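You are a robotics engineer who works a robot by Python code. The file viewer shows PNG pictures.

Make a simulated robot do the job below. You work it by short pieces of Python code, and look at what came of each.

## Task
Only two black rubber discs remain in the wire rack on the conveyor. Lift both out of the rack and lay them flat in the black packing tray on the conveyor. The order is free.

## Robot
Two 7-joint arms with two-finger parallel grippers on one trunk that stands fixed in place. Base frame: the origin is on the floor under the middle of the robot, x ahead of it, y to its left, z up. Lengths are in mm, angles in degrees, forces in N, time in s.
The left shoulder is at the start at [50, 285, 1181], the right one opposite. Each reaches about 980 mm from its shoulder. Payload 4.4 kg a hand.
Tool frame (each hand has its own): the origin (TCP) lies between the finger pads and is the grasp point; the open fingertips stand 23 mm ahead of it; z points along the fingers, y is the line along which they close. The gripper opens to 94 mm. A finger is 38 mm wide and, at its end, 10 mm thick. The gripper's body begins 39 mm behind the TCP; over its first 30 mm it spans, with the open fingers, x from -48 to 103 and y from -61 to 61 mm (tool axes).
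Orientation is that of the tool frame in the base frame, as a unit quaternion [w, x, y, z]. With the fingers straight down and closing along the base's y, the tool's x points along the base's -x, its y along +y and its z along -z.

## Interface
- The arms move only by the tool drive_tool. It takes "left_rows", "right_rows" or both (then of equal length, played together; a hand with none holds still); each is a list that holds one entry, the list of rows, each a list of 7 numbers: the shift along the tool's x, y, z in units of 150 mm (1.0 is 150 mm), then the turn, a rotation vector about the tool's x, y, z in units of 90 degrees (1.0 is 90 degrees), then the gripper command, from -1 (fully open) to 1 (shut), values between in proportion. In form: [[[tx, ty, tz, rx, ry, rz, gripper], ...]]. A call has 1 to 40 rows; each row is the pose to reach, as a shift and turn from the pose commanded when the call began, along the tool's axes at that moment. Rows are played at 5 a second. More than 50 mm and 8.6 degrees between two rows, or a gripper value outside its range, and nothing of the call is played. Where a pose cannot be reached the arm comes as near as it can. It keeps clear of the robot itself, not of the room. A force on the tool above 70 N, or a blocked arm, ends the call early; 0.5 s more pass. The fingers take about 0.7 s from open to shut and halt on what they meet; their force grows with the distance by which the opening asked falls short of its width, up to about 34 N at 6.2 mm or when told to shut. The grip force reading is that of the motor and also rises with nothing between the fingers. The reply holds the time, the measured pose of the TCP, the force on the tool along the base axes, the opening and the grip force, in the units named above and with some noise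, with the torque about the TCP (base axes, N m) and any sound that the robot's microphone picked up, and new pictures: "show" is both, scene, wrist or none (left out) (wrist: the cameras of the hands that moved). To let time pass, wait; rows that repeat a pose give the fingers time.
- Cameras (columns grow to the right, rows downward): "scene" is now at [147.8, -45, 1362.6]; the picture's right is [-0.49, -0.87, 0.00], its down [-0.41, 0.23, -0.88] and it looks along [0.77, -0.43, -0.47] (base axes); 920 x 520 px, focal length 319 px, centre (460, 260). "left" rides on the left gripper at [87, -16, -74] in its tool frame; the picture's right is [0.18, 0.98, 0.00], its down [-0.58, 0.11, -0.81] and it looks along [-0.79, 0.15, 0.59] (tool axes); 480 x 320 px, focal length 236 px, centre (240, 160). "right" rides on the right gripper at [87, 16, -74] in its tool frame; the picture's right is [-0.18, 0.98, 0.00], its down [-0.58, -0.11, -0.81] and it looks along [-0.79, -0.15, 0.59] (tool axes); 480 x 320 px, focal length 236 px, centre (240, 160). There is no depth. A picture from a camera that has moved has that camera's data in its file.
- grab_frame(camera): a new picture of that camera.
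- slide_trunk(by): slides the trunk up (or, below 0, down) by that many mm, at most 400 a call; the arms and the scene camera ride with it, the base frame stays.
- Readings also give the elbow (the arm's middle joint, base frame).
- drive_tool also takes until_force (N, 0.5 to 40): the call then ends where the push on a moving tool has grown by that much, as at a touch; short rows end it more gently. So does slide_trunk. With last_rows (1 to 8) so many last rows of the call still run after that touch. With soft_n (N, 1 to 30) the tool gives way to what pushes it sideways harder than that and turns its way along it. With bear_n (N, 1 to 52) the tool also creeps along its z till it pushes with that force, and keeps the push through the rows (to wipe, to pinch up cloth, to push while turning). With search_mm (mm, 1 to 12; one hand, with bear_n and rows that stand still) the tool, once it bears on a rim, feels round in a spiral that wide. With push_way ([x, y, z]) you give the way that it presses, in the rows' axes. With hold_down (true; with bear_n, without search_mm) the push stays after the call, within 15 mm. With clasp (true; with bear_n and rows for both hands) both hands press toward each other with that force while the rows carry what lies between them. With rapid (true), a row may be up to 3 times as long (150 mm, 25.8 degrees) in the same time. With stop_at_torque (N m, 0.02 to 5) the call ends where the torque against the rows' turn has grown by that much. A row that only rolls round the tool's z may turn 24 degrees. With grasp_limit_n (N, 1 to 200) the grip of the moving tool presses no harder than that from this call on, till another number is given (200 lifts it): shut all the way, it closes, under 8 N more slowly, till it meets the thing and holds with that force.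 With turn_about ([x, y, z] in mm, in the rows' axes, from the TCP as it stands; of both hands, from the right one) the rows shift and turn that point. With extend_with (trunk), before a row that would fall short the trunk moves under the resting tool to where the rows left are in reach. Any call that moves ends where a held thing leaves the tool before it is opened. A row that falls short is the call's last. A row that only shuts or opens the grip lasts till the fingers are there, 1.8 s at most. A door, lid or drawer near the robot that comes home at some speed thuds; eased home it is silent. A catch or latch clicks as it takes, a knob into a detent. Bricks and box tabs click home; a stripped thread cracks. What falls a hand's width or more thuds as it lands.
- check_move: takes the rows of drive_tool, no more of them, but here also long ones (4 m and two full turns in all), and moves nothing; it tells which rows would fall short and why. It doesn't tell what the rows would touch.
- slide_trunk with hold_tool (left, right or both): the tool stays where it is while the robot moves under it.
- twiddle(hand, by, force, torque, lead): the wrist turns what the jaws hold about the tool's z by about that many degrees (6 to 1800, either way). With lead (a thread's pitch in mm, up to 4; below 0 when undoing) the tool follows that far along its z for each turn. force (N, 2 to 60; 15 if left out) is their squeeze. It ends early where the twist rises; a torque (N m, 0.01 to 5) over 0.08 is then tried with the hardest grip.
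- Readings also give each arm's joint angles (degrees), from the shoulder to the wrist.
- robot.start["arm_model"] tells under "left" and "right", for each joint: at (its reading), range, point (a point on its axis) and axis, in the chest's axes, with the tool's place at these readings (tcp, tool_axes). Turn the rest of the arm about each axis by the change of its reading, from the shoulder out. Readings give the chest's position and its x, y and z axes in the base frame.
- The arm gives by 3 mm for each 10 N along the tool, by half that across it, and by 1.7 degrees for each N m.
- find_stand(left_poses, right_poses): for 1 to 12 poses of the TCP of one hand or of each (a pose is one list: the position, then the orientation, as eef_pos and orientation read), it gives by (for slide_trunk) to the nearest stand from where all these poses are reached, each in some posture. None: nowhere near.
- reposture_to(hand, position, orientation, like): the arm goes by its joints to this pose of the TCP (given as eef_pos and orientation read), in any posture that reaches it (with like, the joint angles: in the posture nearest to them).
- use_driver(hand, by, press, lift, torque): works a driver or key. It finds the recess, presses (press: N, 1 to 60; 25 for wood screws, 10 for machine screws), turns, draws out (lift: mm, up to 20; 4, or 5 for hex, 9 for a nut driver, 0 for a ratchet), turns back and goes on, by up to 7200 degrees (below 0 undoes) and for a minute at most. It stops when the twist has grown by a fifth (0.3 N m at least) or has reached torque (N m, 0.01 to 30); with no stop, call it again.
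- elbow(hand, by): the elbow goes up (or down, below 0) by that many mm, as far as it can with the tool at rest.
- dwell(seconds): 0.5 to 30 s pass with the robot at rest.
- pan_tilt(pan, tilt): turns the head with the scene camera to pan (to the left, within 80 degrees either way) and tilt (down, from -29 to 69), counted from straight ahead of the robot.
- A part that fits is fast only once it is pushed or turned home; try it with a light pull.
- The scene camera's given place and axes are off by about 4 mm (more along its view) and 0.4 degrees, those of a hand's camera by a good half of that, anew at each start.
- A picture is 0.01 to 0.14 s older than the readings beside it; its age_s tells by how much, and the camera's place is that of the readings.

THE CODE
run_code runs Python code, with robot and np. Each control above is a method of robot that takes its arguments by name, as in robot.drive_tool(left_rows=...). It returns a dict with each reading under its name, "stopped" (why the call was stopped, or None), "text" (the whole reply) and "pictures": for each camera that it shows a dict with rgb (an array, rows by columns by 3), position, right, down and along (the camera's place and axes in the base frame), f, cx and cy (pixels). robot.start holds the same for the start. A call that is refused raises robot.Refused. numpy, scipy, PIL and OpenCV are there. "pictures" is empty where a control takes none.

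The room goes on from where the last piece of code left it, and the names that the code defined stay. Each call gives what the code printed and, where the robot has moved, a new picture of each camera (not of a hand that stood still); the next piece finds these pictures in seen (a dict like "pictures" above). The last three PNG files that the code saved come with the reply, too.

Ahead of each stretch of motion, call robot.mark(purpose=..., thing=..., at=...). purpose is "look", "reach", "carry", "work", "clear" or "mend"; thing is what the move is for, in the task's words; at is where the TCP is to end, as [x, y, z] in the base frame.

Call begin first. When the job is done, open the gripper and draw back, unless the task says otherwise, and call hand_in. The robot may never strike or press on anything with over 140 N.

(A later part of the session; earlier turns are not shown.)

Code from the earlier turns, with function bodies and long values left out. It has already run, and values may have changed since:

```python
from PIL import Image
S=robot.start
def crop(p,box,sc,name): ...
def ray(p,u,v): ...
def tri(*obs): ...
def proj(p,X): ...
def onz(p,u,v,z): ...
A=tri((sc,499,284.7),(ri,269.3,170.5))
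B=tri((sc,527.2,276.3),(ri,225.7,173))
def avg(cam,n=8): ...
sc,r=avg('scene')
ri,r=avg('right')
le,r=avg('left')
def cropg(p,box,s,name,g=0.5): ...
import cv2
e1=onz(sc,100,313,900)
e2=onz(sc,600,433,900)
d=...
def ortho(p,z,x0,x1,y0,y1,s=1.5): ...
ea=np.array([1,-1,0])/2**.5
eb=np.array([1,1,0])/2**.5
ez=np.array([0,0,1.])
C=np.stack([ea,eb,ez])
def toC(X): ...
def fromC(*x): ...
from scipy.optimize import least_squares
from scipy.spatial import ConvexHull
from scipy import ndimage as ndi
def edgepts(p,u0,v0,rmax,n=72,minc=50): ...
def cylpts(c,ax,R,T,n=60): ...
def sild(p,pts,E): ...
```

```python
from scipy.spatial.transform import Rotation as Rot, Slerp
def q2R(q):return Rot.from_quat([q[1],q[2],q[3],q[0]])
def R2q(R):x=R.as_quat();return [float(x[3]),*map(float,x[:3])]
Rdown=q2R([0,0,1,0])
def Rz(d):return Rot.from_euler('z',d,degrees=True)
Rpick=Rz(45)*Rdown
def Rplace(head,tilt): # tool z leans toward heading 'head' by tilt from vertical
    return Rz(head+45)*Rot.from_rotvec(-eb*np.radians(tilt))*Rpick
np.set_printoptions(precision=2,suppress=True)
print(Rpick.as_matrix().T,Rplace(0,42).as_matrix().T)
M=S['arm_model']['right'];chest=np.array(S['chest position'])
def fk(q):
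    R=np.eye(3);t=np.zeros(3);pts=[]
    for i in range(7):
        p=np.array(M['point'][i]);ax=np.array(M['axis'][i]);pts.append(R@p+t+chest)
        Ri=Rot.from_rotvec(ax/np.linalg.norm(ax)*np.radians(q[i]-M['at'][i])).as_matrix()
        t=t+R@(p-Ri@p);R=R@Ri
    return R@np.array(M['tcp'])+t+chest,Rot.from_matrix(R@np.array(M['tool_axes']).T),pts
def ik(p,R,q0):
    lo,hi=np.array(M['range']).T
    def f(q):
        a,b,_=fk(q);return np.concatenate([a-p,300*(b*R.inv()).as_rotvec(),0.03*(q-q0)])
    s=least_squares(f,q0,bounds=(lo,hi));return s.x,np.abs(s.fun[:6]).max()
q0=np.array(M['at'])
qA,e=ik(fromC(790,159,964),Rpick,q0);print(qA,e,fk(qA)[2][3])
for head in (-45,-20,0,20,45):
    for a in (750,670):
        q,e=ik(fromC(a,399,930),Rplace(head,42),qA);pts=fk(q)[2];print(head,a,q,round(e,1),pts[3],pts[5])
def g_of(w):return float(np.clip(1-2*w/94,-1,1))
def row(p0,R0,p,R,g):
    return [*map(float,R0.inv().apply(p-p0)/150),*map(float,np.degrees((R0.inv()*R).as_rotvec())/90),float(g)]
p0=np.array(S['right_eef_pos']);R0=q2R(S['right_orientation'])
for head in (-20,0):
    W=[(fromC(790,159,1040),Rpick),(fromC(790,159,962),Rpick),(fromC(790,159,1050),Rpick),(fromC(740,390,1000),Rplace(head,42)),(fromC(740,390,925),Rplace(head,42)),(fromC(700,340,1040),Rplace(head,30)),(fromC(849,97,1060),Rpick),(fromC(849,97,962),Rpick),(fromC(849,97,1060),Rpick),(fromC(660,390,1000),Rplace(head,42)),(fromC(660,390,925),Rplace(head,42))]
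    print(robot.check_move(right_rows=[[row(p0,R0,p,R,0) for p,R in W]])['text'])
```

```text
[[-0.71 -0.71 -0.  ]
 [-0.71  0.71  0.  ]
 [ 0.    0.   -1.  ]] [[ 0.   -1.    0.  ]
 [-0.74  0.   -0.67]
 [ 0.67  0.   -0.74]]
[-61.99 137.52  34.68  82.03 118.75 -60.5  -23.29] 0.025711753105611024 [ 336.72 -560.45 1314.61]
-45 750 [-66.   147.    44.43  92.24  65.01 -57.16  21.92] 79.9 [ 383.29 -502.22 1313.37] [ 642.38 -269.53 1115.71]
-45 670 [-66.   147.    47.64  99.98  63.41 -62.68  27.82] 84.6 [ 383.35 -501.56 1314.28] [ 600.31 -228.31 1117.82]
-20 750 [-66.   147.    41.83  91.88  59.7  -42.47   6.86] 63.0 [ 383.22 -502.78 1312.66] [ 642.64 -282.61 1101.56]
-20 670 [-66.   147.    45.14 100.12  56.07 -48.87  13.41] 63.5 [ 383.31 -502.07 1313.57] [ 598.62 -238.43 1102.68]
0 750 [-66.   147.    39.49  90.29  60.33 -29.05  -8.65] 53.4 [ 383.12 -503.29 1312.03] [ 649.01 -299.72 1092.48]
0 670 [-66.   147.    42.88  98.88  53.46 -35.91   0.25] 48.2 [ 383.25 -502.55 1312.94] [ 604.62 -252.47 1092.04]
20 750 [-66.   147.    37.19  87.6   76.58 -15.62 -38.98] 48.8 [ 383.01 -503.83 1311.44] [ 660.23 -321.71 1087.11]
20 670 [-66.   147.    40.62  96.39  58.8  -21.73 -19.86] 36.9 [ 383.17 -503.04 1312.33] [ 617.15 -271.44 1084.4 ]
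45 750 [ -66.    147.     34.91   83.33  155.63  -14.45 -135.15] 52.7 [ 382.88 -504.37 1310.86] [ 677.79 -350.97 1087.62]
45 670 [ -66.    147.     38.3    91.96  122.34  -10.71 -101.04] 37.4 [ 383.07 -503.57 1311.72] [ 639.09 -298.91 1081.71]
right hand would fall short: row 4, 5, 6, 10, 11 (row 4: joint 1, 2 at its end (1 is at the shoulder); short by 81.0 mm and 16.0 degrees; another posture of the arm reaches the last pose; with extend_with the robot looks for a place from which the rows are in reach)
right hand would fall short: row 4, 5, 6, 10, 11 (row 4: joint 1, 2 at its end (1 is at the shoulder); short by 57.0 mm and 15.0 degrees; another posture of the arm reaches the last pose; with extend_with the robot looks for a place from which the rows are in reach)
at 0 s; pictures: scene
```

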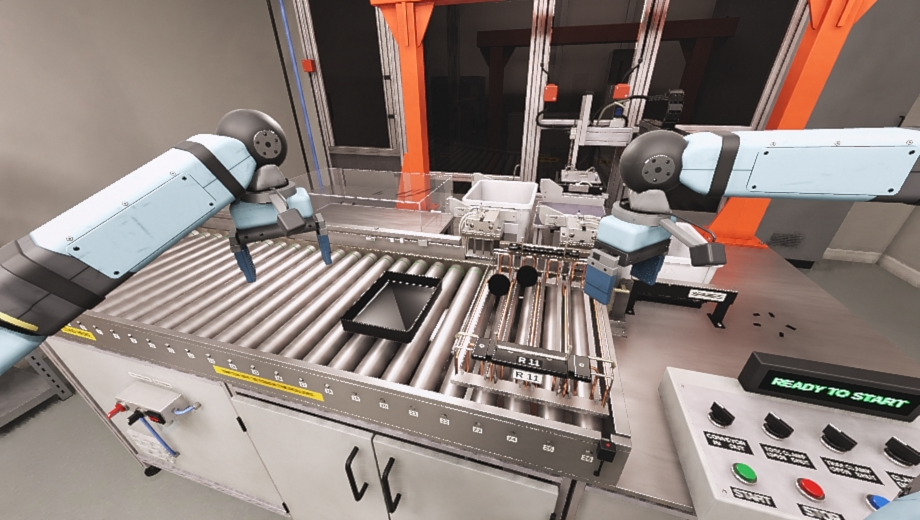

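```python
pre=fromC(790,159,1050)
for seed in ([40,70,0,85,90,-80,20],[50,55,-20,85,90,-80,20],[55,40,-30,85,90,-80,20],[55,60,-50,85,90,-80,20]):
    q,e=ik(pre,Rpick,np.array(seed,float));print('pre',q,round(e,1),fk(q)[2][3])
    for s in np.linspace(0,1,6):
        p,R,pts=fk(q0+(q-q0)*s);print('   ',toC(p).round(),R.apply([0,0,1]),pts[3].round())
    qq=q
    for nm,p,R in [('A',fromC(790,159,962),Rpick),('pl',fromC(740,390,925),Rplace(-10,42)),('B',fromC(849,97,962),Rpick),('pl2',fromC(660,390,925),Rplace(-10,42))]:
        qq,e=ik(p,R,qq);pts=fk(qq)[2];print(nm,qq,round(e,1),pts[3].round(),pts[5].round())
```

```text
pre [  63.35   45.86  -41.96   82.37   66.19 -113.81  -21.4 ] 0.0 [ 325.41 -577.27 1057.88]
    [ 587.  -49. 1116.] [ 0. -0. -1.] [  60. -689. 1296.]
    [ 663.  -61. 1106.] [ 0.08  0.06 -0.99] [  61. -704. 1210.]
    [ 722.  -51. 1078.] [ 0.11  0.1  -0.99] [  96. -700. 1131.]
    [ 765.   -7. 1049.] [ 0.09  0.13 -0.99] [ 160. -677. 1074.]
    [ 788.   67. 1035.] [ 0.04  0.1  -0.99] [ 241. -635. 1048.]
    [ 790.  159. 1050.] [ 0.  0. -1.] [ 325. -577. 1058.]
A [  56.17   46.22  -43.46   81.99   63.68 -105.62  -22.36] 0.0 [ 306. -579. 1025.] [ 671. -446. 1124.]
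pl [ 60.6   29.37 -60.87  78.61  28.96 -70.98 -35.48] 0.0 [ 380. -476. 1005.] [ 692. -229. 1045.]
B [  57.44   52.08  -44.8    76.27   66.33 -102.22  -31.18] 0.0 [ 283. -608. 1047.] [ 669. -532. 1124.]
pl2 [ 58.77  28.8  -63.19  89.06  25.53 -78.5  -27.54] 0.0 [ 375. -472.  992.] [ 636. -172. 1045.]
pre [  66.62   48.09  -48.11   82.37   70.32 -110.74  -20.08] 0.0 [ 321.73 -587.78 1076.62]
    [ 587.  -49. 1116.] [ 0. -0. -1.] [  60. -689. 1296.]
    [ 661.  -61. 1104.] [ 0.08  0.07 -0.99] [  60. -704. 1213.]
    [ 719.  -50. 1075.] [ 0.1   0.12 -0.99] [  94. -701. 1137.]
    [ 761.   -5. 1045.] [ 0.08  0.14 -0.99] [ 158. -680. 1084.]
    [ 784.   69. 1033.] [ 0.03  0.11 -0.99] [ 239. -641. 1062.]
    [ 790.  159. 1050.] [ 0.  0. -1.] [ 322. -588. 1077.]
A [  59.6    48.42  -49.82   81.99   67.73 -102.57  -20.94] 0.0 [ 306. -589. 1044.] [ 671. -446. 1124.]
pl [ 63.46  30.61 -65.83  78.61  31.47 -69.51 -32.81] 0.0 [ 384. -483. 1022.] [ 692. -229. 1045.]
B [ 60.94  53.96 -51.33  76.27  70.18 -99.47 -30.07] 0.0 [ 282. -616. 1065.] [ 669. -532. 1124.]
pl2 [ 61.79  30.   -67.76  89.06  27.89 -77.14 -24.77] 0.0 [ 381. -479. 1010.] [ 636. -172. 1045.]
pre [  68.26   49.01  -51.04   82.37   72.13 -109.33  -19.57] 0.0 [ 320.19 -592.01 1085.39]
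    [ 587.  -49. 1116.] [ 0. -0. -1.] [  60. -689. 1296.]
    [ 660.  -61. 1103.] [ 0.07  0.07 -0.99] [  59. -704. 1214.]
    [ 718.  -49. 1073.] [ 0.09  0.13 -0.99] [  94. -701. 1140.]
    [ 759.   -4. 1044.] [ 0.07  0.15 -0.99] [ 157. -681. 1088.]
    [ 783.   71. 1032.] [ 0.03  0.12 -0.99] [ 238. -644. 1068.]
    [ 790.  159. 1050.] [ 0.  0. -1.] [ 320. -592. 1085.]
A [  61.31   49.32  -52.84   81.99   69.51 -101.16  -20.38] 0.0 [ 305. -593. 1053.] [ 671. -446. 1124.]
pl [ 64.84  31.11 -68.17  78.61  32.62 -68.8  -31.59] 0.0 [ 386. -486. 1030.] [ 692. -229. 1045.]
B [ 62.62  54.71 -54.32  76.27  71.82 -98.25 -29.64] 0.0 [ 281. -619. 1073.] [ 669. -532. 1124.]
pl2 [ 63.2   30.48 -69.86  89.06  28.94 -76.49 -23.54] 0.0 [ 383. -482. 1019.] [ 636. -172. 1045.]
pre [  74.26   51.59  -61.15   82.37   77.82 -104.66  -18.26] 0.0 [ 315.74 -603.39 1114.84]
    [ 587.  -49. 1116.] [ 0. -0. -1.] [  60. -689. 1296.]
    [ 658.  -61. 1100.] [ 0.06  0.09 -0.99] [  57. -704. 1217.]
    [ 713.  -47. 1068.] [ 0.08  0.16 -0.98] [  92. -702. 1147.]
    [ 753.    1. 1038.] [ 0.06  0.18 -0.98] [ 156. -684. 1100.]
    [ 777.   76. 1028.] [ 0.02  0.14 -0.99] [ 236. -651. 1089.]
    [ 790.  159. 1050.] [ 0.  0. -1.] [ 316. -603. 1115.]
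A [ 67.51  51.78 -63.21  81.99  75.12 -96.53 -18.88] 0.0 [ 305. -604. 1084.] [ 671. -446. 1124.]
pl [ 69.68  32.43 -76.22  78.61  36.4  -66.23 -27.55] 0.0 [ 393. -494. 1058.] [ 692. -229. 1045.]
B [ 68.45  56.67 -64.21  76.27  76.87 -94.39 -28.55] 0.0 [ 281. -626. 1098.] [ 669. -532. 1124.]
pl2 [ 67.94  31.69 -76.82  89.06  32.25 -74.23 -19.59] 0.0 [ 391. -489. 1046.] [ 636. -172. 1045.]
at 0 s; pictures: none, as the robot has not moved
```

```python
Rr=q2R(S['right_orientation']);pr=np.array(S['right_eef_pos'])
for u,v in [(70,207),(385,176),(403,215),(415,247),(63,245)]:
    X=onz(ri,u,v,pr[2]+39);print((u,v),Rr.inv().apply(X-pr))
pre=fromC(790,158.5,1050)
def segd(p,a,b):
    t=np.clip((p-a)@(b-a)/((b-a)@(b-a)),0,1);return np.linalg.norm(a+t*(b-a)-p)
posts=[fromC(524,122,1024),fromC(524,12,1024)]
for seed in ([80,55,-72,82,85,-100,-18],[90,55,-83,82,90,-95,-18]):
    q,e=ik(pre,Rpick,np.array(seed,float));print('pre',q,round(e,1),fk(q)[2][3])
    for s in np.linspace(0,1,6):
        p,R,pts=fk(q0+(q-q0)*s);print('   ',toC(p).round(),R.apply([0,0,1]),pts[3].round())
    qq=q
    for nm,p,R in [('A',fromC(790,159,962),Rpick),('pl',fromC(752,399,929),Rplace(10,42)),('B',fromC(849,97,962),Rpick),('pl2',fromC(675,399,929),Rplace(10,42))]:
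        qq,e=ik(p,R,qq);pts=fk(qq)[2];print(nm,qq,round(e,1),pts[3].round(),pts[5].round(),[round(segd(x,pts[3],pts[5])) for x in posts])
```

```text
(70, 207) [ 22.64 -56.74 -39.  ]
(385, 176) [ 24.27  45.36 -39.  ]
(403, 215) [ -6.03  60.21 -39.  ]
(415, 247) [-51.22  81.07 -39.  ]
(63, 245) [-15.59 -93.72 -39.  ]
pre [ 81.19  53.48 -72.15  82.42  83.3  -99.9  -17.46] 0.0 [ 311.8  -611.38 1145.52]
    [ 587.  -49. 1116.] [ 0. -0. -1.] [  60. -689. 1296.]
    [ 656.  -61. 1096.] [ 0.05  0.11 -0.99] [  56. -704. 1219.]
    [ 709.  -44. 1061.] [ 0.06  0.19 -0.98] [  90. -703. 1152.]
    [ 746.    8. 1031.] [ 0.04  0.22 -0.97] [ 155. -686. 1111.]
    [ 771.   82. 1023.] [ 0.01  0.16 -0.99] [ 235. -655. 1108.]
    [ 790.  158. 1050.] [-0.  0. -1.] [ 312. -611. 1146.]
A [ 74.6   53.46 -74.38  81.99  80.55 -91.8  -17.86] 0.0 [ 306. -611. 1115.] [ 671. -446. 1124.] [255, 219]
pl [ 74.31  35.22 -82.53  75.85  52.02 -50.41 -49.28] 0.0 [ 391. -511. 1087.] [ 707. -269. 1049.] [147, 137]
B [ 77.23  58.27 -78.22  76.27  83.31 -89.25 -27.65] 0.0 [ 281. -632. 1132.] [ 669. -532. 1124.] [310, 259]
pl2 [ 74.08  35.56 -84.5   87.09  45.04 -56.05 -37.37] 0.0 [ 389. -513. 1085.] [ 653. -214. 1049.] [109, 119]
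pre [ 89.07  54.45 -84.16  82.42  88.78 -94.96 -17.12] 0.0 [ 309.12 -615.33 1177.87]
    [ 587.  -49. 1116.] [ 0. -0. -1.] [  60. -689. 1296.]
    [ 653.  -60. 1092.] [ 0.05  0.13 -0.99] [  54. -704. 1220.]
    [ 703.  -39. 1053.] [ 0.05  0.23 -0.97] [  90. -703. 1155.]
    [ 738.   17. 1022.] [ 0.02  0.26 -0.97] [ 158. -687. 1120.]
    [ 763.   91. 1018.] [-0.01  0.19 -0.98] [ 238. -657. 1127.]
    [ 790.  158. 1050.] [-0.  0. -1.] [ 309. -615. 1178.]
A [ 82.52  54.24 -86.46  81.99  86.02 -86.87 -17.28] 0.0 [ 308. -614. 1147.] [ 671. -446. 1124.] [260, 229]
pl [ 80.21  35.43 -92.38  75.85  55.63 -46.33 -45.29] 0.0 [ 397. -512. 1119.] [ 707. -269. 1049.] [155, 152]
B [ 84.29  58.68 -89.16  76.27  88.07 -85.37 -27.36] 0.0 [ 283. -634. 1157.] [ 669. -532. 1124.] [314, 266]
pl2 [ 79.49  35.68 -92.5   87.09  47.4  -52.72 -33.45] 0.0 [ 395. -514. 1115.] [ 653. -214. 1049.] [117, 133]
at 0 s; pictures: none, as the robot has not moved
```

```python
pre=fromC(790,158.5,1058)
q,e=ik(pre,Rpick,np.array([85,54,-78,82.4,86,-97.4,-17.3]))
robot.mark(purpose='reach',thing='first black rubber disc',at=[float(x) for x in fromC(790,158.5,962)])
r=robot.reposture_to(hand='right',position=[float(x) for x in pre],orientation=R2q(Rpick),like=[float(x) for x in q])
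print(r['text'])
r1,_=avg('right');s1,_=avg('scene')
cropg(r1,(120,0,360,140),5,'a.png',0.6)
```

```text
time_s: 3.8
left_eef_pos: [647.8, -19.2, 1143.9]
left_orientation: [0.0, -0.001, 1.0, 0.0]
left_wrist_force: [-0.1, 0.0, 0.6]
left_moment: [-0.04, 0.0, -0.01]
left_finger_gap: 94.1
left_grip_force: 0.1
left_joint angles: [84.1, 4.7, -62.3, 73.1, 75.5, -113.9, 64.0]
left_elbow: [468.5, 301.0, 1149.8]
right_eef_pos: [670.8, -447.2, 1058.7]
right_orientation: [0.001, -0.383, 0.924, -0.001]
right_wrist_force: [0.3, -0.1, -0.5]
right_moment: [0.0, 0.0, -0.05]
right_finger_gap: 94.0
right_grip_force: 0.1
right_joint angles: [83.5, 53.9, -74.7, 82.7, 84.9, -99.3, -17.2]
right_elbow: [312.8, -614.2, 1155.6]
trunk travel left (down, up): [-260.0, 303.0]
chest position: [-1.3, -0.1, 1180.5]
chest axes: [[1.0, 0.0, 0.0], [0.0, 1.0, -0.0002], [0.0, 0.0002, 1.0]]
head pan, tilt: [-29.2, 28.3]
at 4 s; pictures: scene, right, a.png
```

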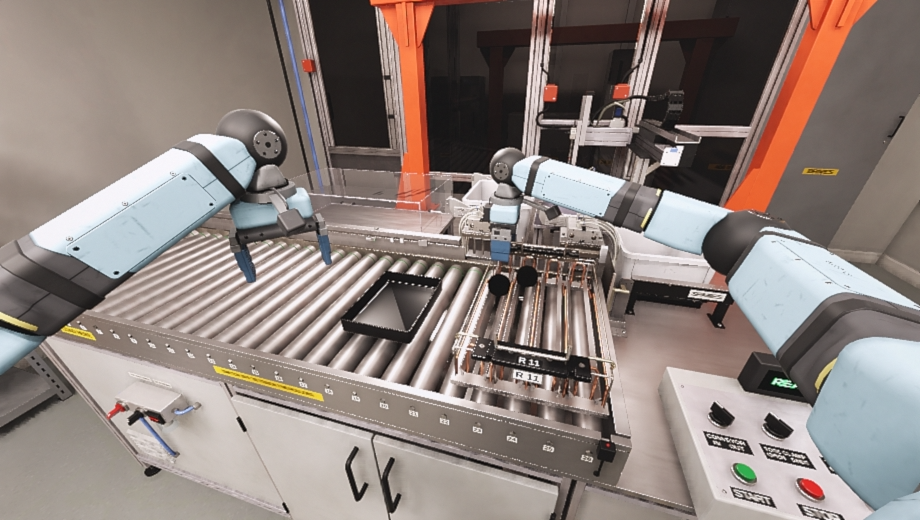

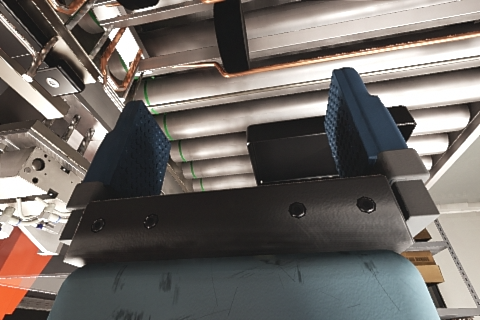

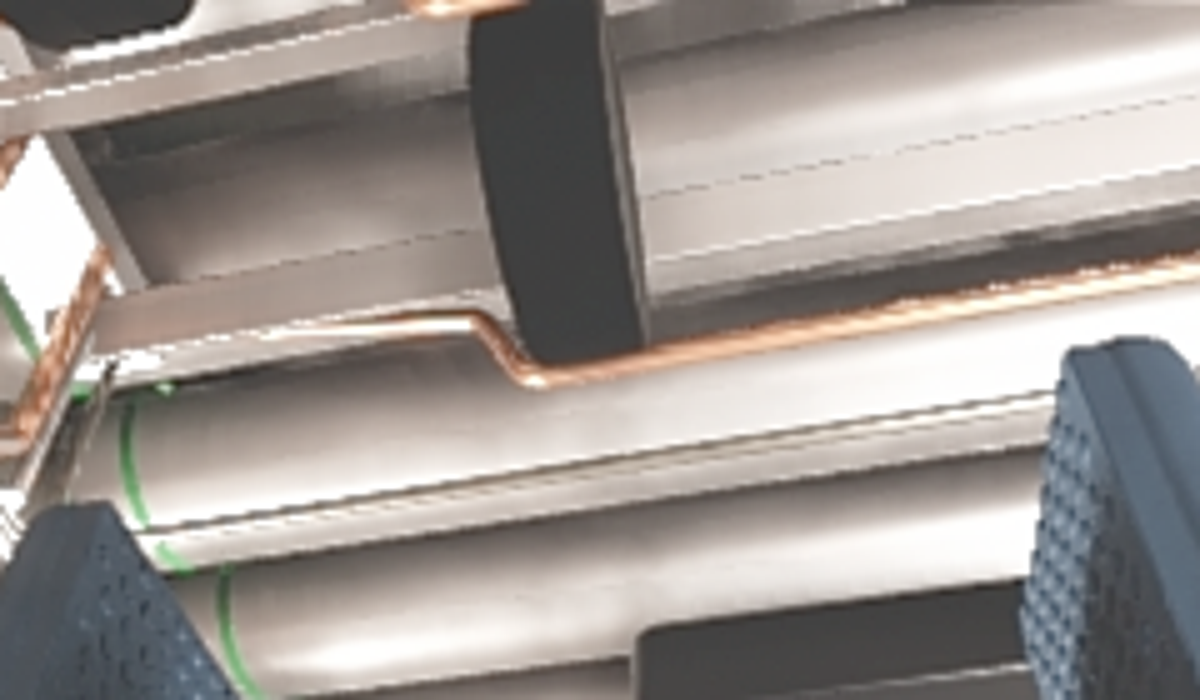

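```python
from PIL import ImageDraw
E1=np.array([(120+u/5,v/5) for u,v in [(468,40),(468,90),(474,150),(486,215),(502,280),(519,335),(540,360),(580,359),(620,351),(646,310),(643,250),(637,180),(627,110),(612,40)]])
Es=[(sc,edgepts(sc,499,284.7,17)),(ri,edgepts(ri,269.3,170.5,17)),(r1,np.repeat(E1,4,0))]
f=lambda x:np.concatenate([sild(p,cylpts(x[:3],Rz(x[5]).apply(ea),x[3],x[4]),E) for p,E in Es])
s=least_squares(f,[*A[0],25,20,0],loss='cauchy',f_scale=0.5);print(toC(s.x[:3]),s.x[3:]);xA=s.x
def overlay(p,box,s,name,sets,g=0.6):
    a=(255*(p['rgb']/255.)**g).astype(np.uint8);im=Image.fromarray(a).crop(box);im=im.resize((int(im.width*s),int(im.height*s)),Image.BICUBIC);d=ImageDraw.Draw(im)
    for pts,c in sets:
        for u,v in (proj(p,pts)-box[:2])*s:d.ellipse([u-1,v-1,u+1,v+1],fill=c)
    im.save(name)
def line(a,b,n=30):return np.linspace(fromC(a),fromC(b),n)
def rect(a0,a1,b0,b1,z):return np.vstack([line((a0,b0,z),(a1,b0,z)),line((a1,b0,z),(a1,b1,z)),line((a1,b1,z),(a0,b1,z)),line((a0,b1,z),(a0,b0,z))])
overlay(r1,(0,0,480,200),3,'a.png',[(cylpts(xA[:3],Rz(xA[5]).apply(ea),xA[3],xA[4]),'red'),(cylpts(fromC(849,97,941),ea,26,20),'red'),(rect(601,820,318,479,914),'lime')])
cropg(r1,(0,0,170,130),7,'b.png',0.6)
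print('screw',tri((r1,53,84),(sc,470+398/9,230+133/9)),toC(tri((r1,53,84),(sc,470+398/9,230+133/9))[0]))
print('plate corner',toC(onz(r1,79,92,993)),toC(onz(r1,58,67,993)))
for n,o in dict(FL=((r1,258,184),(sc,385.5,271.2)),NR=((r1,416,122.5),(sc,407,331.7)),NRb=((r1,406,105),(sc,409.2,343.3)),FRb=((r1,247.5,126.5),(sc,442,289))).items():
    t=tri(*o);print(n,toC(t[0]),t[1])
```

```text
[794.99 160.2  937.83] [26.26 19.76 -1.89]
screw (array([ 747.2 , -544.72,  996.85]), [1.4, 1.4]) [913.52 143.17 996.85]
plate corner [905.94 155.98 993.  ] [905.02 136.06 993.  ]
FL [814.5  475.6  906.23] [10.2, 10.2]
NR [596.19 316.34 921.23] [0.4, 0.4]
NRb [596.41 314.36 890.34] [0.8, 0.8]
FRb [806.77 312.37 893.56] [1.0, 1.0]
at 4 s; pictures: a.png, b.png
```

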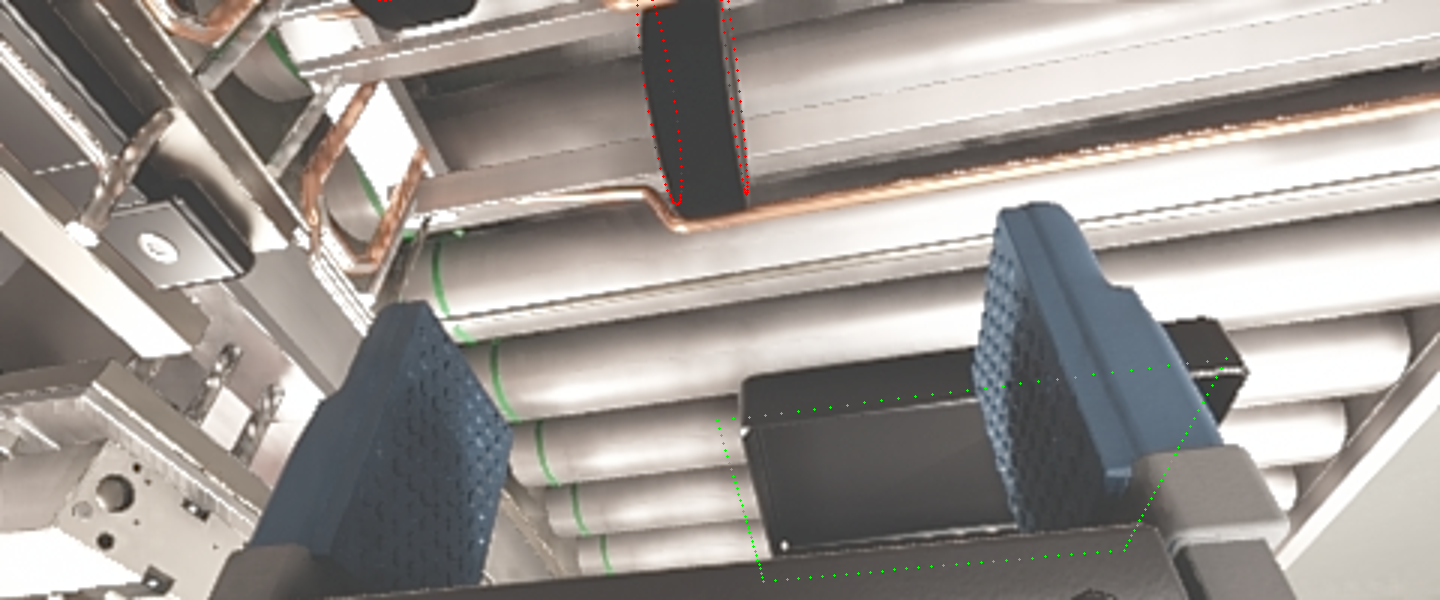

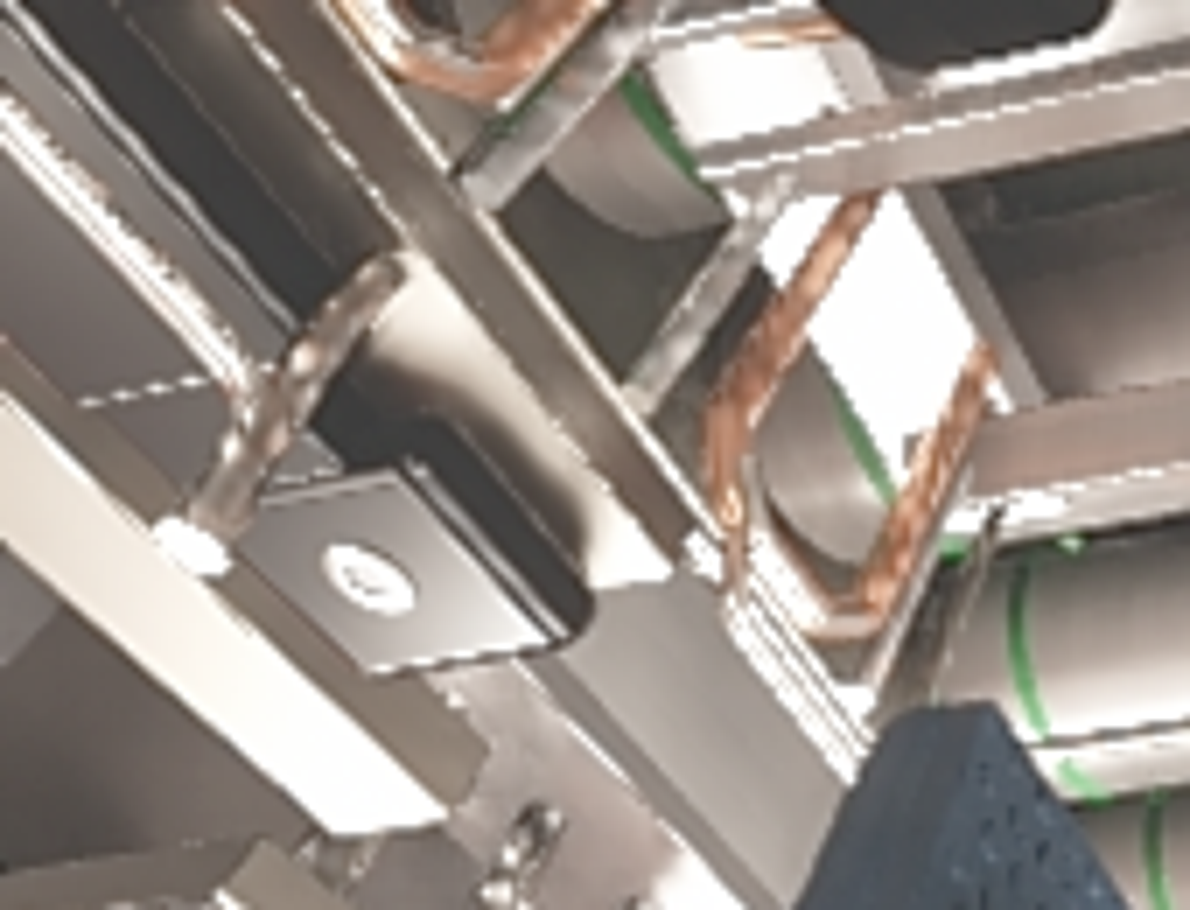

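```python
pr=np.array(r['right_eef_pos']);Rr=q2R(r['right_orientation'])
def tray_(p,u,v):
    o,d=ray(p,u,v);return Rr.inv().apply(o-pr),Rr.inv().apply(d)
for (l,rr) in [((141.2,100.8),(333.8,70.2)),((170.7,143.5),(324.5,124))]:
    o,d1=tray_(r1,*l);_,d2=tray_(r1,*rr)
    d1/=np.hypot(d1[0],d1[2]);d2/=np.hypot(d2[0],d2[2]);t=94/(d2[1]-d1[1]);print(o,o+t*d1,o+t*d2)
t=tri((r1,27.3,78),(sc,522.2,237.8));print('post',toC(t[0]),t[1],toC(onz(r1,27.3,78,1024)))
print('bar',toC(onz(r1,70,30,975)),toC(onz(r1,100,73,975)))
t=tri((r1,248.5,143.5),(sc,441.7,279.2));print('FR',toC(t[0]),t[1])
print(s1['position'],s1['along'],sc['along'])
overlay(s1,(470,215,550,305),10,'a.png',[(np.vstack([np.linspace(pr+Rr.apply(a),pr+Rr.apply(b),20) for a,b in [((19,57,23),(-19,57,23)),((19,57,23),(19,57,0)),((-19,57,23),(-19,57,0))]]),'red'),(cylpts(xA[:3],ea,26,20),'lime')])
```

```text
[ 86.46  18.24 -73.54] [ 18.39 -45.66  21.64] [18.31 48.34 21.58]
[ 86.46  18.24 -73.54] [-17.5  -45.95  23.18] [-17.57  48.05  23.1 ]
post [ 891.13  121.89 1028.51] [0.2, 0.2] [ 896.46  124.25 1024.  ]
bar [893.65 123.05 975.  ] [895.09 154.51 975.  ]
FR [805.81 312.13 925.19] [1.4, 1.4]
[ 147.8  -44.8 1363.1] [ 0.77 -0.43 -0.47] [ 0.77 -0.43 -0.47]
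at 4 s; pictures: a.png
```

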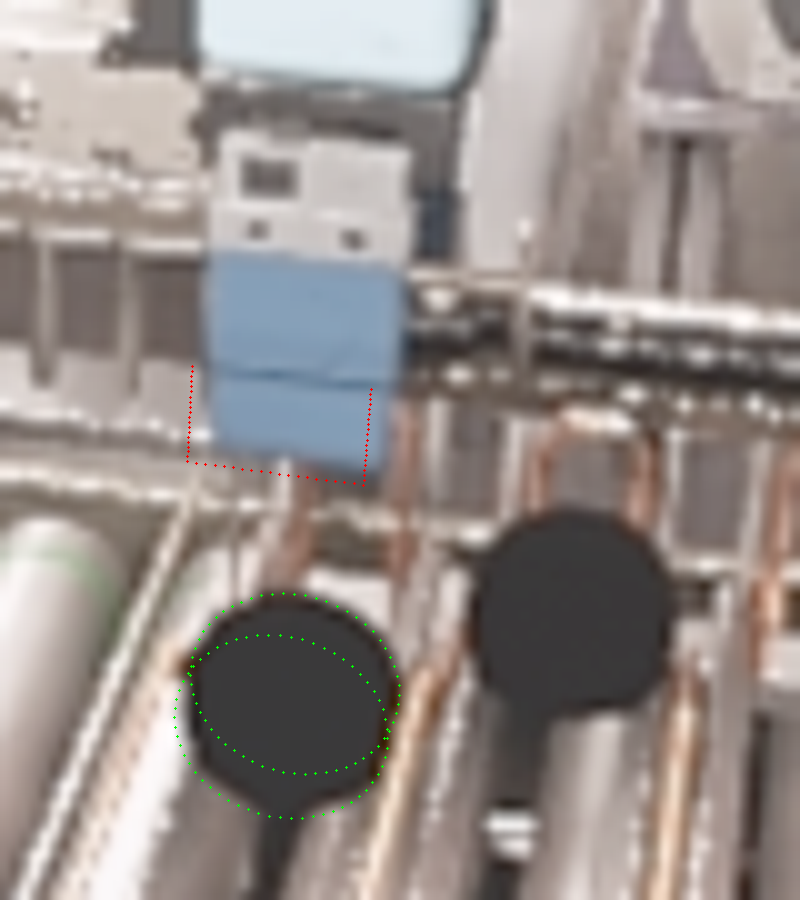

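```python
def fixs(p):
    p=dict(p);p['cx']=462.0;p['cy']=259.0;return p
def fixh(p):
    p=dict(p)
    Rc=np.stack([p['right'],p['down'],p['along']],1)@np.linalg.inv(np.stack([Rr.inv().apply(r1[k]) for k in('right','down','along')],1))
    p['position']=p['position']+Rc@np.array([0,-1.2,0]);return p
scf,rif,r1f=fixs(sc),fixh(ri),fixh(r1)
Es=[(scf,edgepts(sc,499,284.7,17)),(rif,edgepts(ri,269.3,170.5,17)),(r1f,np.repeat(E1,4,0))]
f=lambda x:np.concatenate([sild(p,cylpts(x[:3],Rz(x[5]).apply(ea),x[3],x[4]),E) for p,E in Es])
s=least_squares(f,[*A[0],25,20,0],loss='cauchy',f_scale=0.7);print(toC(s.x[:3]),s.x[3:],np.median(abs(s.fun)));xA=s.x
Es=[(scf,edgepts(sc,527.2,276.3,17)),(rif,edgepts(ri,225.7,173,17))]
f=lambda x:np.concatenate([sild(p,cylpts(x[:3],ea,x[3],20),E) for p,E in Es])
s=least_squares(f,[*B[0],25],loss='cauchy',f_scale=0.7);print(toC(s.x[:3]),s.x[3:],np.median(abs(s.fun)))
for n,o in dict(FR=((r1f,248.5,143.5),(scf,441.7,279.2)),NR=((r1f,416,122.5),(scf,407,331.7)),NRb=((r1f,406,105),(scf,409.2,343.3)),FRb=((r1f,247.5,126.5),(scf,442,289)),NL=((scf,340.8,318.7),(le,182.5,66.3),(rif,453,166)),post=((r1f,27.3,78),(scf,522.2,237.8))).items():
    t=tri(*o);print(n,toC(t[0]),t[1])
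print(toC(onz(scf,385.5,271.2,918)))
```

```text
[797.   164.31 934.6 ] [25.59 19.72 -0.75] 0.380450362581918
[859.91 102.04 931.57] [27.16] 0.3667945857075807
FR [807.92 318.53 919.76] [1.4, 1.4]
NR [594.88 320.22 918.36] [0.0, 0.0]
NRb [595.17 318.28 887.16] [0.3, 0.3]
FRb [808.93 318.77 887.59] [0.7, 0.7]
NL [595.35 479.94 916.56] [1.8, 1.5, 0.4]
post [ 903.73  127.11 1019.08] [0.4, 0.4]
[805.98 480.16 918.  ]
at 4 s; pictures: none, as the robot has not moved
```

```python
from scipy.interpolate import BSpline
cmd={'p':pre.copy(),'R':Rpick,'w':94.}
def L(x):return [float(v) for v in x]
def ease(n):t=np.arange(1,n+1)/n;return t*t*(3-2*t)
def seg(p,R,w,n,frm=None):
    p0,R0,w0=frm or (cmd['p'],cmd['R'],cmd['w']);sl=Slerp([0,1],Rot.concatenate([R0,R]))
    return [(p0+(p-p0)*s,sl(s),w0+(w-w0)*s) for s in ease(n)]
def rows_of(path):return [[row(cmd['p'],cmd['R'],p,R,g_of(w)) for p,R,w in path]]
def steps(path):
    P=[(cmd['p'],cmd['R'],0)]+path
    return max(np.linalg.norm(b[0]-a[0]) for a,b in zip(P,P[1:])),max(np.degrees((a[1].inv()*b[1]).magnitude()) for a,b in zip(P,P[1:]))
def play(path,**k):
    r=robot.drive_tool(right_rows=rows_of(path),**k)
    if r['stopped']:cmd.update(p=np.array(r['right_eef_pos']),R=q2R(r['right_orientation']))
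    else:cmd.update(p=path[-1][0],R=path[-1][1])
    cmd['w']=path[-1][2]
    print('stopped',r['stopped'],'| C',toC(r['right_eef_pos']),'|',*[l+';' for l in r['text'].split('\n') if not l.startswith(('left','chest axes','head','trunk'))])
    return r
gA=fromC(797,164,956)
path=[(p,R,max(50,94-(i+1)*15)) for i,(p,R,w) in enumerate(seg(gA,Rpick,50,7))]
robot.mark(purpose='reach',thing='first black rubber disc',at=L(gA))
r=play(path)
r2,_=avg('right',4);r2f=fixh(r2)
overlay(r2f,(60,0,420,220),3,'a.png',[(cylpts(xA[:3],ea,25.4,20),'red'),(cylpts(fromC(856,102,934.6),ea,25.4,20),'red')])
```

```text
stopped None | C [798.82 164.83 956.2 ] | time_s: 5.4; right_eef_pos: [681.4, -448.3, 956.2]; right_orientation: [0.0, -0.383, 0.924, 0.0]; right_wrist_force: [0.5, 0.4, 0.1]; right_moment: [0.01, 0.0, -0.01]; right_finger_gap: 50.2; right_grip_force: 0.0; right_joint angles: [75.2, 52.6, -75.9, 80.0, 80.8, -90.6, -18.8]; right_elbow: [312.1, -608.1, 1115.2]; right joints allow a turn about the tool's z of: [190.0, -150.0]; chest position: [-1.1, -0.2, 1180.5];
at 5 s; pictures: scene, right, a.png
```

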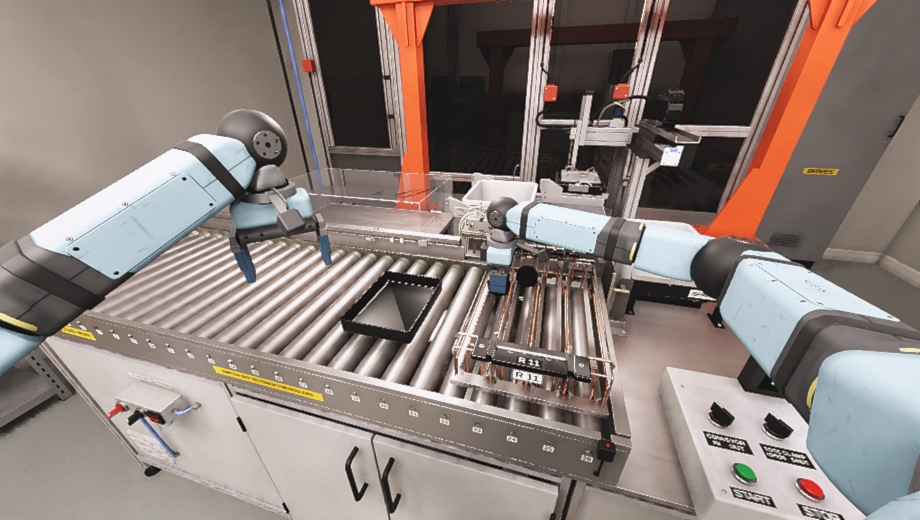

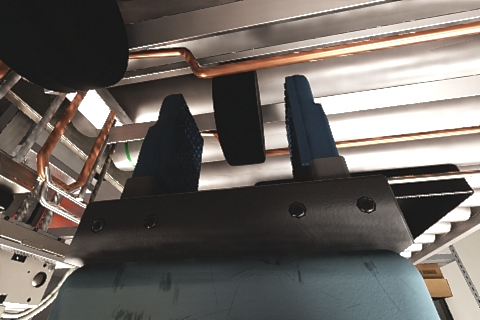

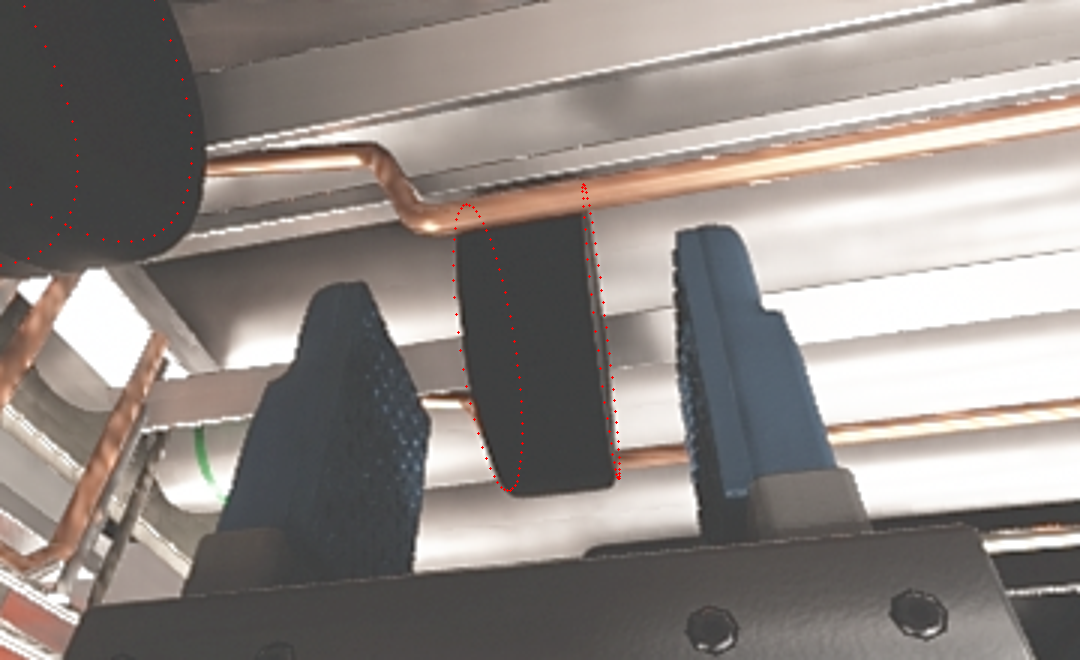

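```python
def curve(ctrl,n,R1,w1,r_rng=(0,1),w_rng=(0,1)):
    P=np.array([cmd['p']]+list(ctrl));k=min(3,len(P)-1)
    kn=np.r_[[0]*k,np.linspace(0,1,len(P)-k+1),[1]*k];Q=BSpline(kn,P,k)(np.linspace(0,1,600))
    d=np.r_[0,np.cumsum(np.linalg.norm(np.diff(Q,axis=0),axis=1))];d/=d[-1]
    sl=Slerp([0,1],Rot.concatenate([cmd['R'],R1]));out=[]
    sm=lambda s,g:(lambda t:0.5*t+0.5*t*t*(3-2*t))(float(np.clip((s-g[0])/(g[1]-g[0]),0,1)))
    for s in ease(n):
        out.append((np.array([np.interp(s,d,Q[:,i]) for i in range(3)]),sl(sm(s,r_rng)),cmd['w']+(w1-cmd['w'])*sm(s,w_rng)))
    return out
cmd['p']=np.array(r['right_eef_pos'])
g=fromC(797.3,164.6,956)
r=play([(g,Rpick,35),(g,Rpick,0)])
if 14<r['right_finger_gap']<23:
    Rp=Rplace(10,42)
    path=curve([fromC(797,164.6,1030),fromC(797,168,1075),fromC(765,340,1070),fromC(742,399,1010),fromC(742,399,945)],19,Rp,0,(0.17,0.92))
    print(steps(path),robot.check_move(right_rows=rows_of(path))['text'])
    for p,R,w in path[:9]:print(toC(p))
```

```text
stopped None | C [796.41 163.84 956.2 ] | time_s: 6.3; right_eef_pos: [679.0, -447.3, 956.2]; right_orientation: [0.001, -0.383, 0.924, -0.001]; right_wrist_force: [-0.5, -0.8, -0.6]; right_moment: [-0.02, -0.02, 0.0]; right_finger_gap: 19.3; right_grip_force: 33.8; right_joint angles: [76.0, 52.9, -77.3, 80.4, 81.4, -89.9, -18.4]; right_elbow: [311.2, -608.3, 1119.2]; right joints allow a turn about the tool's z of: [190.0, -150.0]; chest position: [0.4, -0.5, 1181.7];
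(np.float64(31.574715502107725), np.float64(8.867159306686077)) every row is in reach
[797.29 164.6  959.21]
[797.25 164.62 968.38]
[797.18 164.75 982.8 ]
[ 797.05  165.29 1001.77]
[ 796.67  167.37 1024.5 ]
[ 795.23  175.77 1048.81]
[ 791.12  198.85 1063.91]
[ 785.69  228.06 1068.92]
[ 779.68  258.69 1069.06]
at 6 s; pictures: scene, right
```

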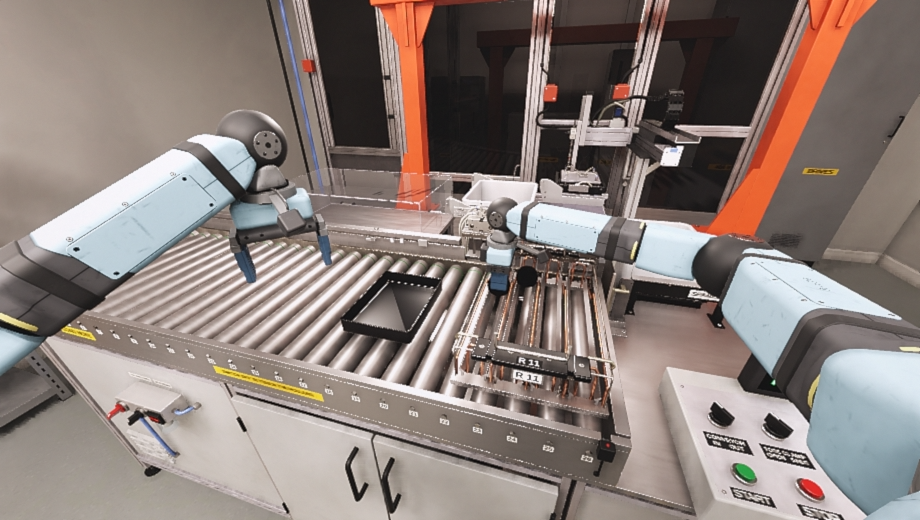

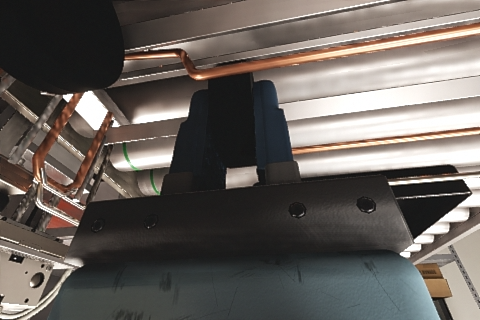

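```python
Rp=Rplace(5,45)
path=curve([fromC(797,164.6,1025),fromC(797,168,1062),fromC(768,340,1055),fromC(748,399,1005),fromC(748,399,942)],20,Rp,0,(0.15,0.97))
print(steps(path))
robot.mark(purpose='carry',thing='first black rubber disc',at=L(fromC(748,399,931)))
r=play(path)
r3,_=avg('right',4);s3,_=avg('scene',4)
cropg(s3,(330,200,510,360),6,'a.png',0.55)
pt=np.array(r['right_eef_pos']);Rt=q2R(r['right_orientation'])
overlay(fixh(r3),(0,0,480,220),3,'b.png',[(cylpts(pt+Rt.apply([0,0,21.5]),Rt.apply([0,1,0]),25.4,20),'red'),(rect(595,807,319,480,918),'lime'),(rect(598,804,322,477,890),'yellow')])
```

```text
(np.float64(28.559853854881023), np.float64(7.526563145269365))
stopped None | C [747.41 398.53 943.6 ] | time_s: 10.6; right_eef_pos: [810.3, -246.7, 943.6]; right_orientation: [-0.281, 0.681, -0.625, 0.258]; right_wrist_force: [0.1, -0.1, -0.5]; right_moment: [-0.01, 0.02, -0.01]; right_finger_gap: 19.3; right_grip_force: 33.9; right_joint angles: [74.6, 35.7, -82.7, 79.1, 44.9, -52.8, -39.5]; right_elbow: [388.7, -516.0, 1090.6]; right joints allow a turn about the tool's z of: [280.0, -170.0]; chest position: [0.1, -0.1, 1181.3];
at 11 s; pictures: scene, right, a.png, b.png
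```

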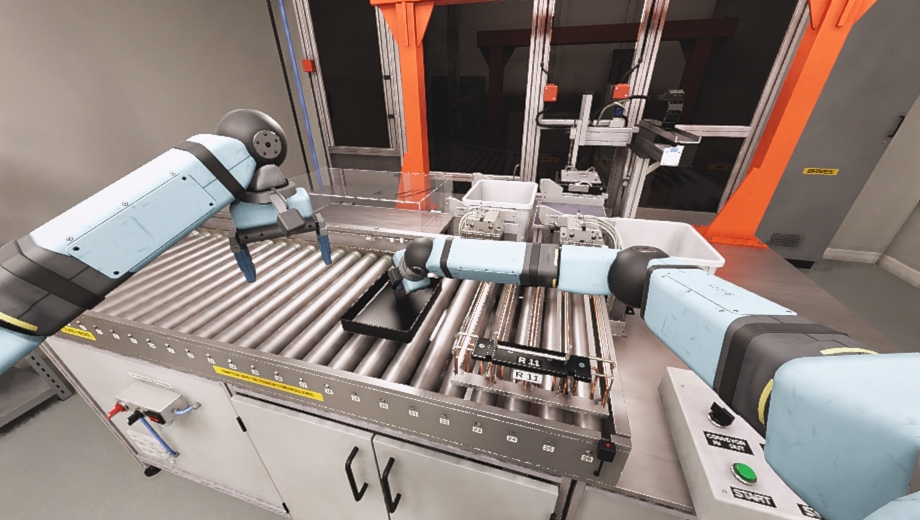

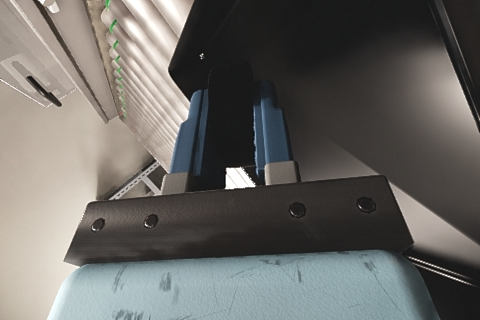

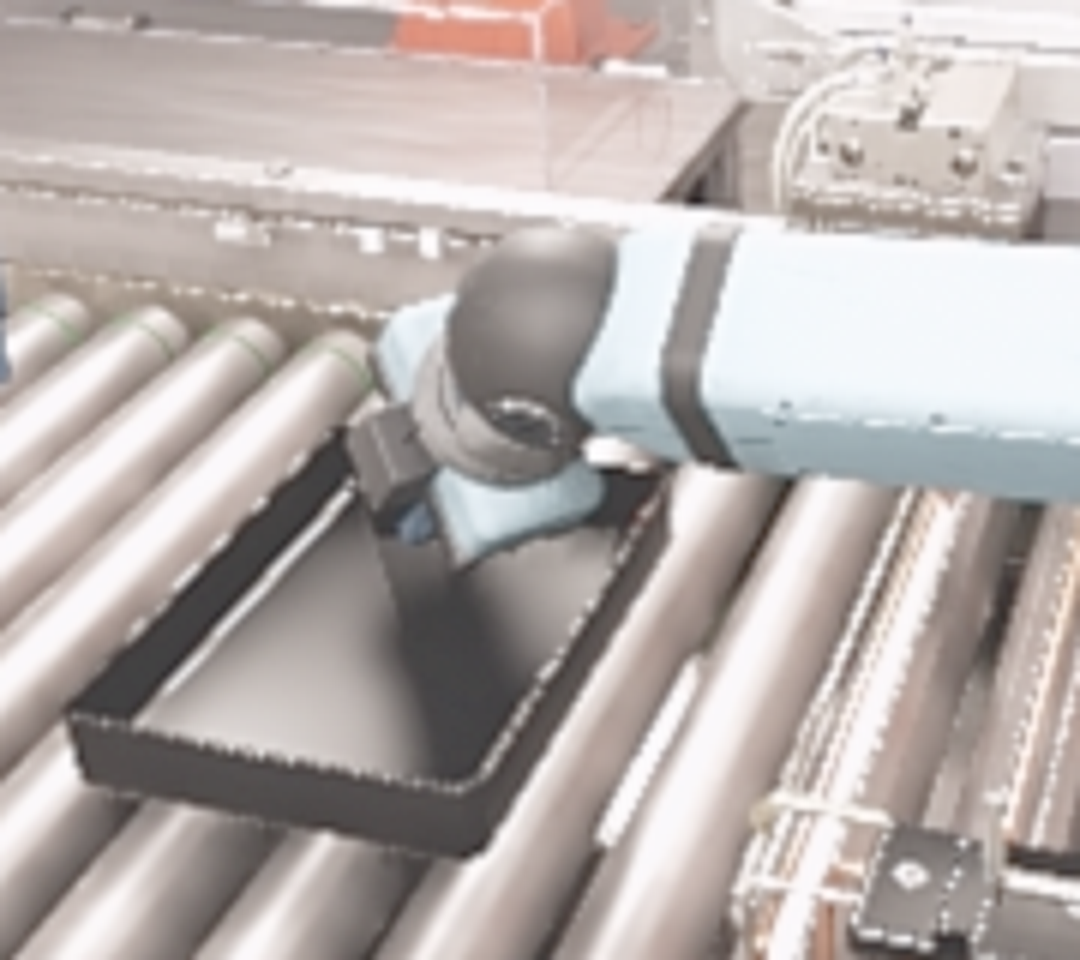

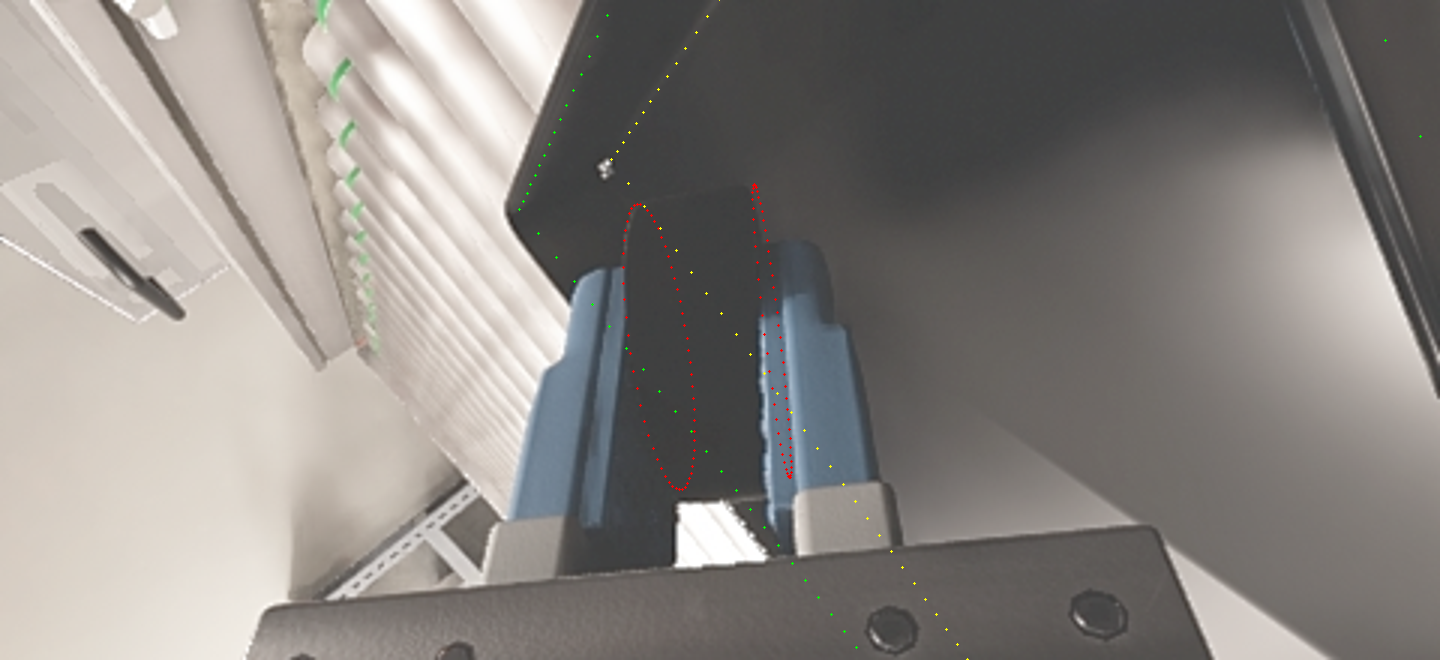

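```python
p=cmd['p'].copy()
r=play([(p-ez*d,Rp,0) for d in (4,8,10,12,14,16,18)],until_force=2.5)
r4,_=avg('right',4);cropg(r4,(0,0,480,220),3,'a.png',0.45)
```

```text
stopped stopped in row 6 (right hand): the force on the tool changed by as much as was asked; the commanded pose now lies on the row's line, as far along as the tool got | C [745.57 398.38 930.9 ] | time_s: 12.2; right_eef_pos: [808.9, -245.5, 930.9]; right_orientation: [-0.281, 0.681, -0.625, 0.258]; right_wrist_force: [-0.5, 0.6, -0.7]; right_moment: [0.03, 0.03, -0.01]; right_finger_gap: 19.3; right_grip_force: 34.0; right_joint angles: [73.7, 35.5, -82.8, 78.6, 44.0, -52.0, -39.0]; right_elbow: [389.8, -514.1, 1083.6]; right joints allow a turn about the tool's z of: [280.0, -170.0]; chest position: [-0.1, -0.1, 1181.3]; stopped in row 6 (right hand): the force on the tool changed by as much as was asked; the commanded pose now lies on the row's line, as far along as the tool got;
at 12 s; pictures: scene, right, a.png
```

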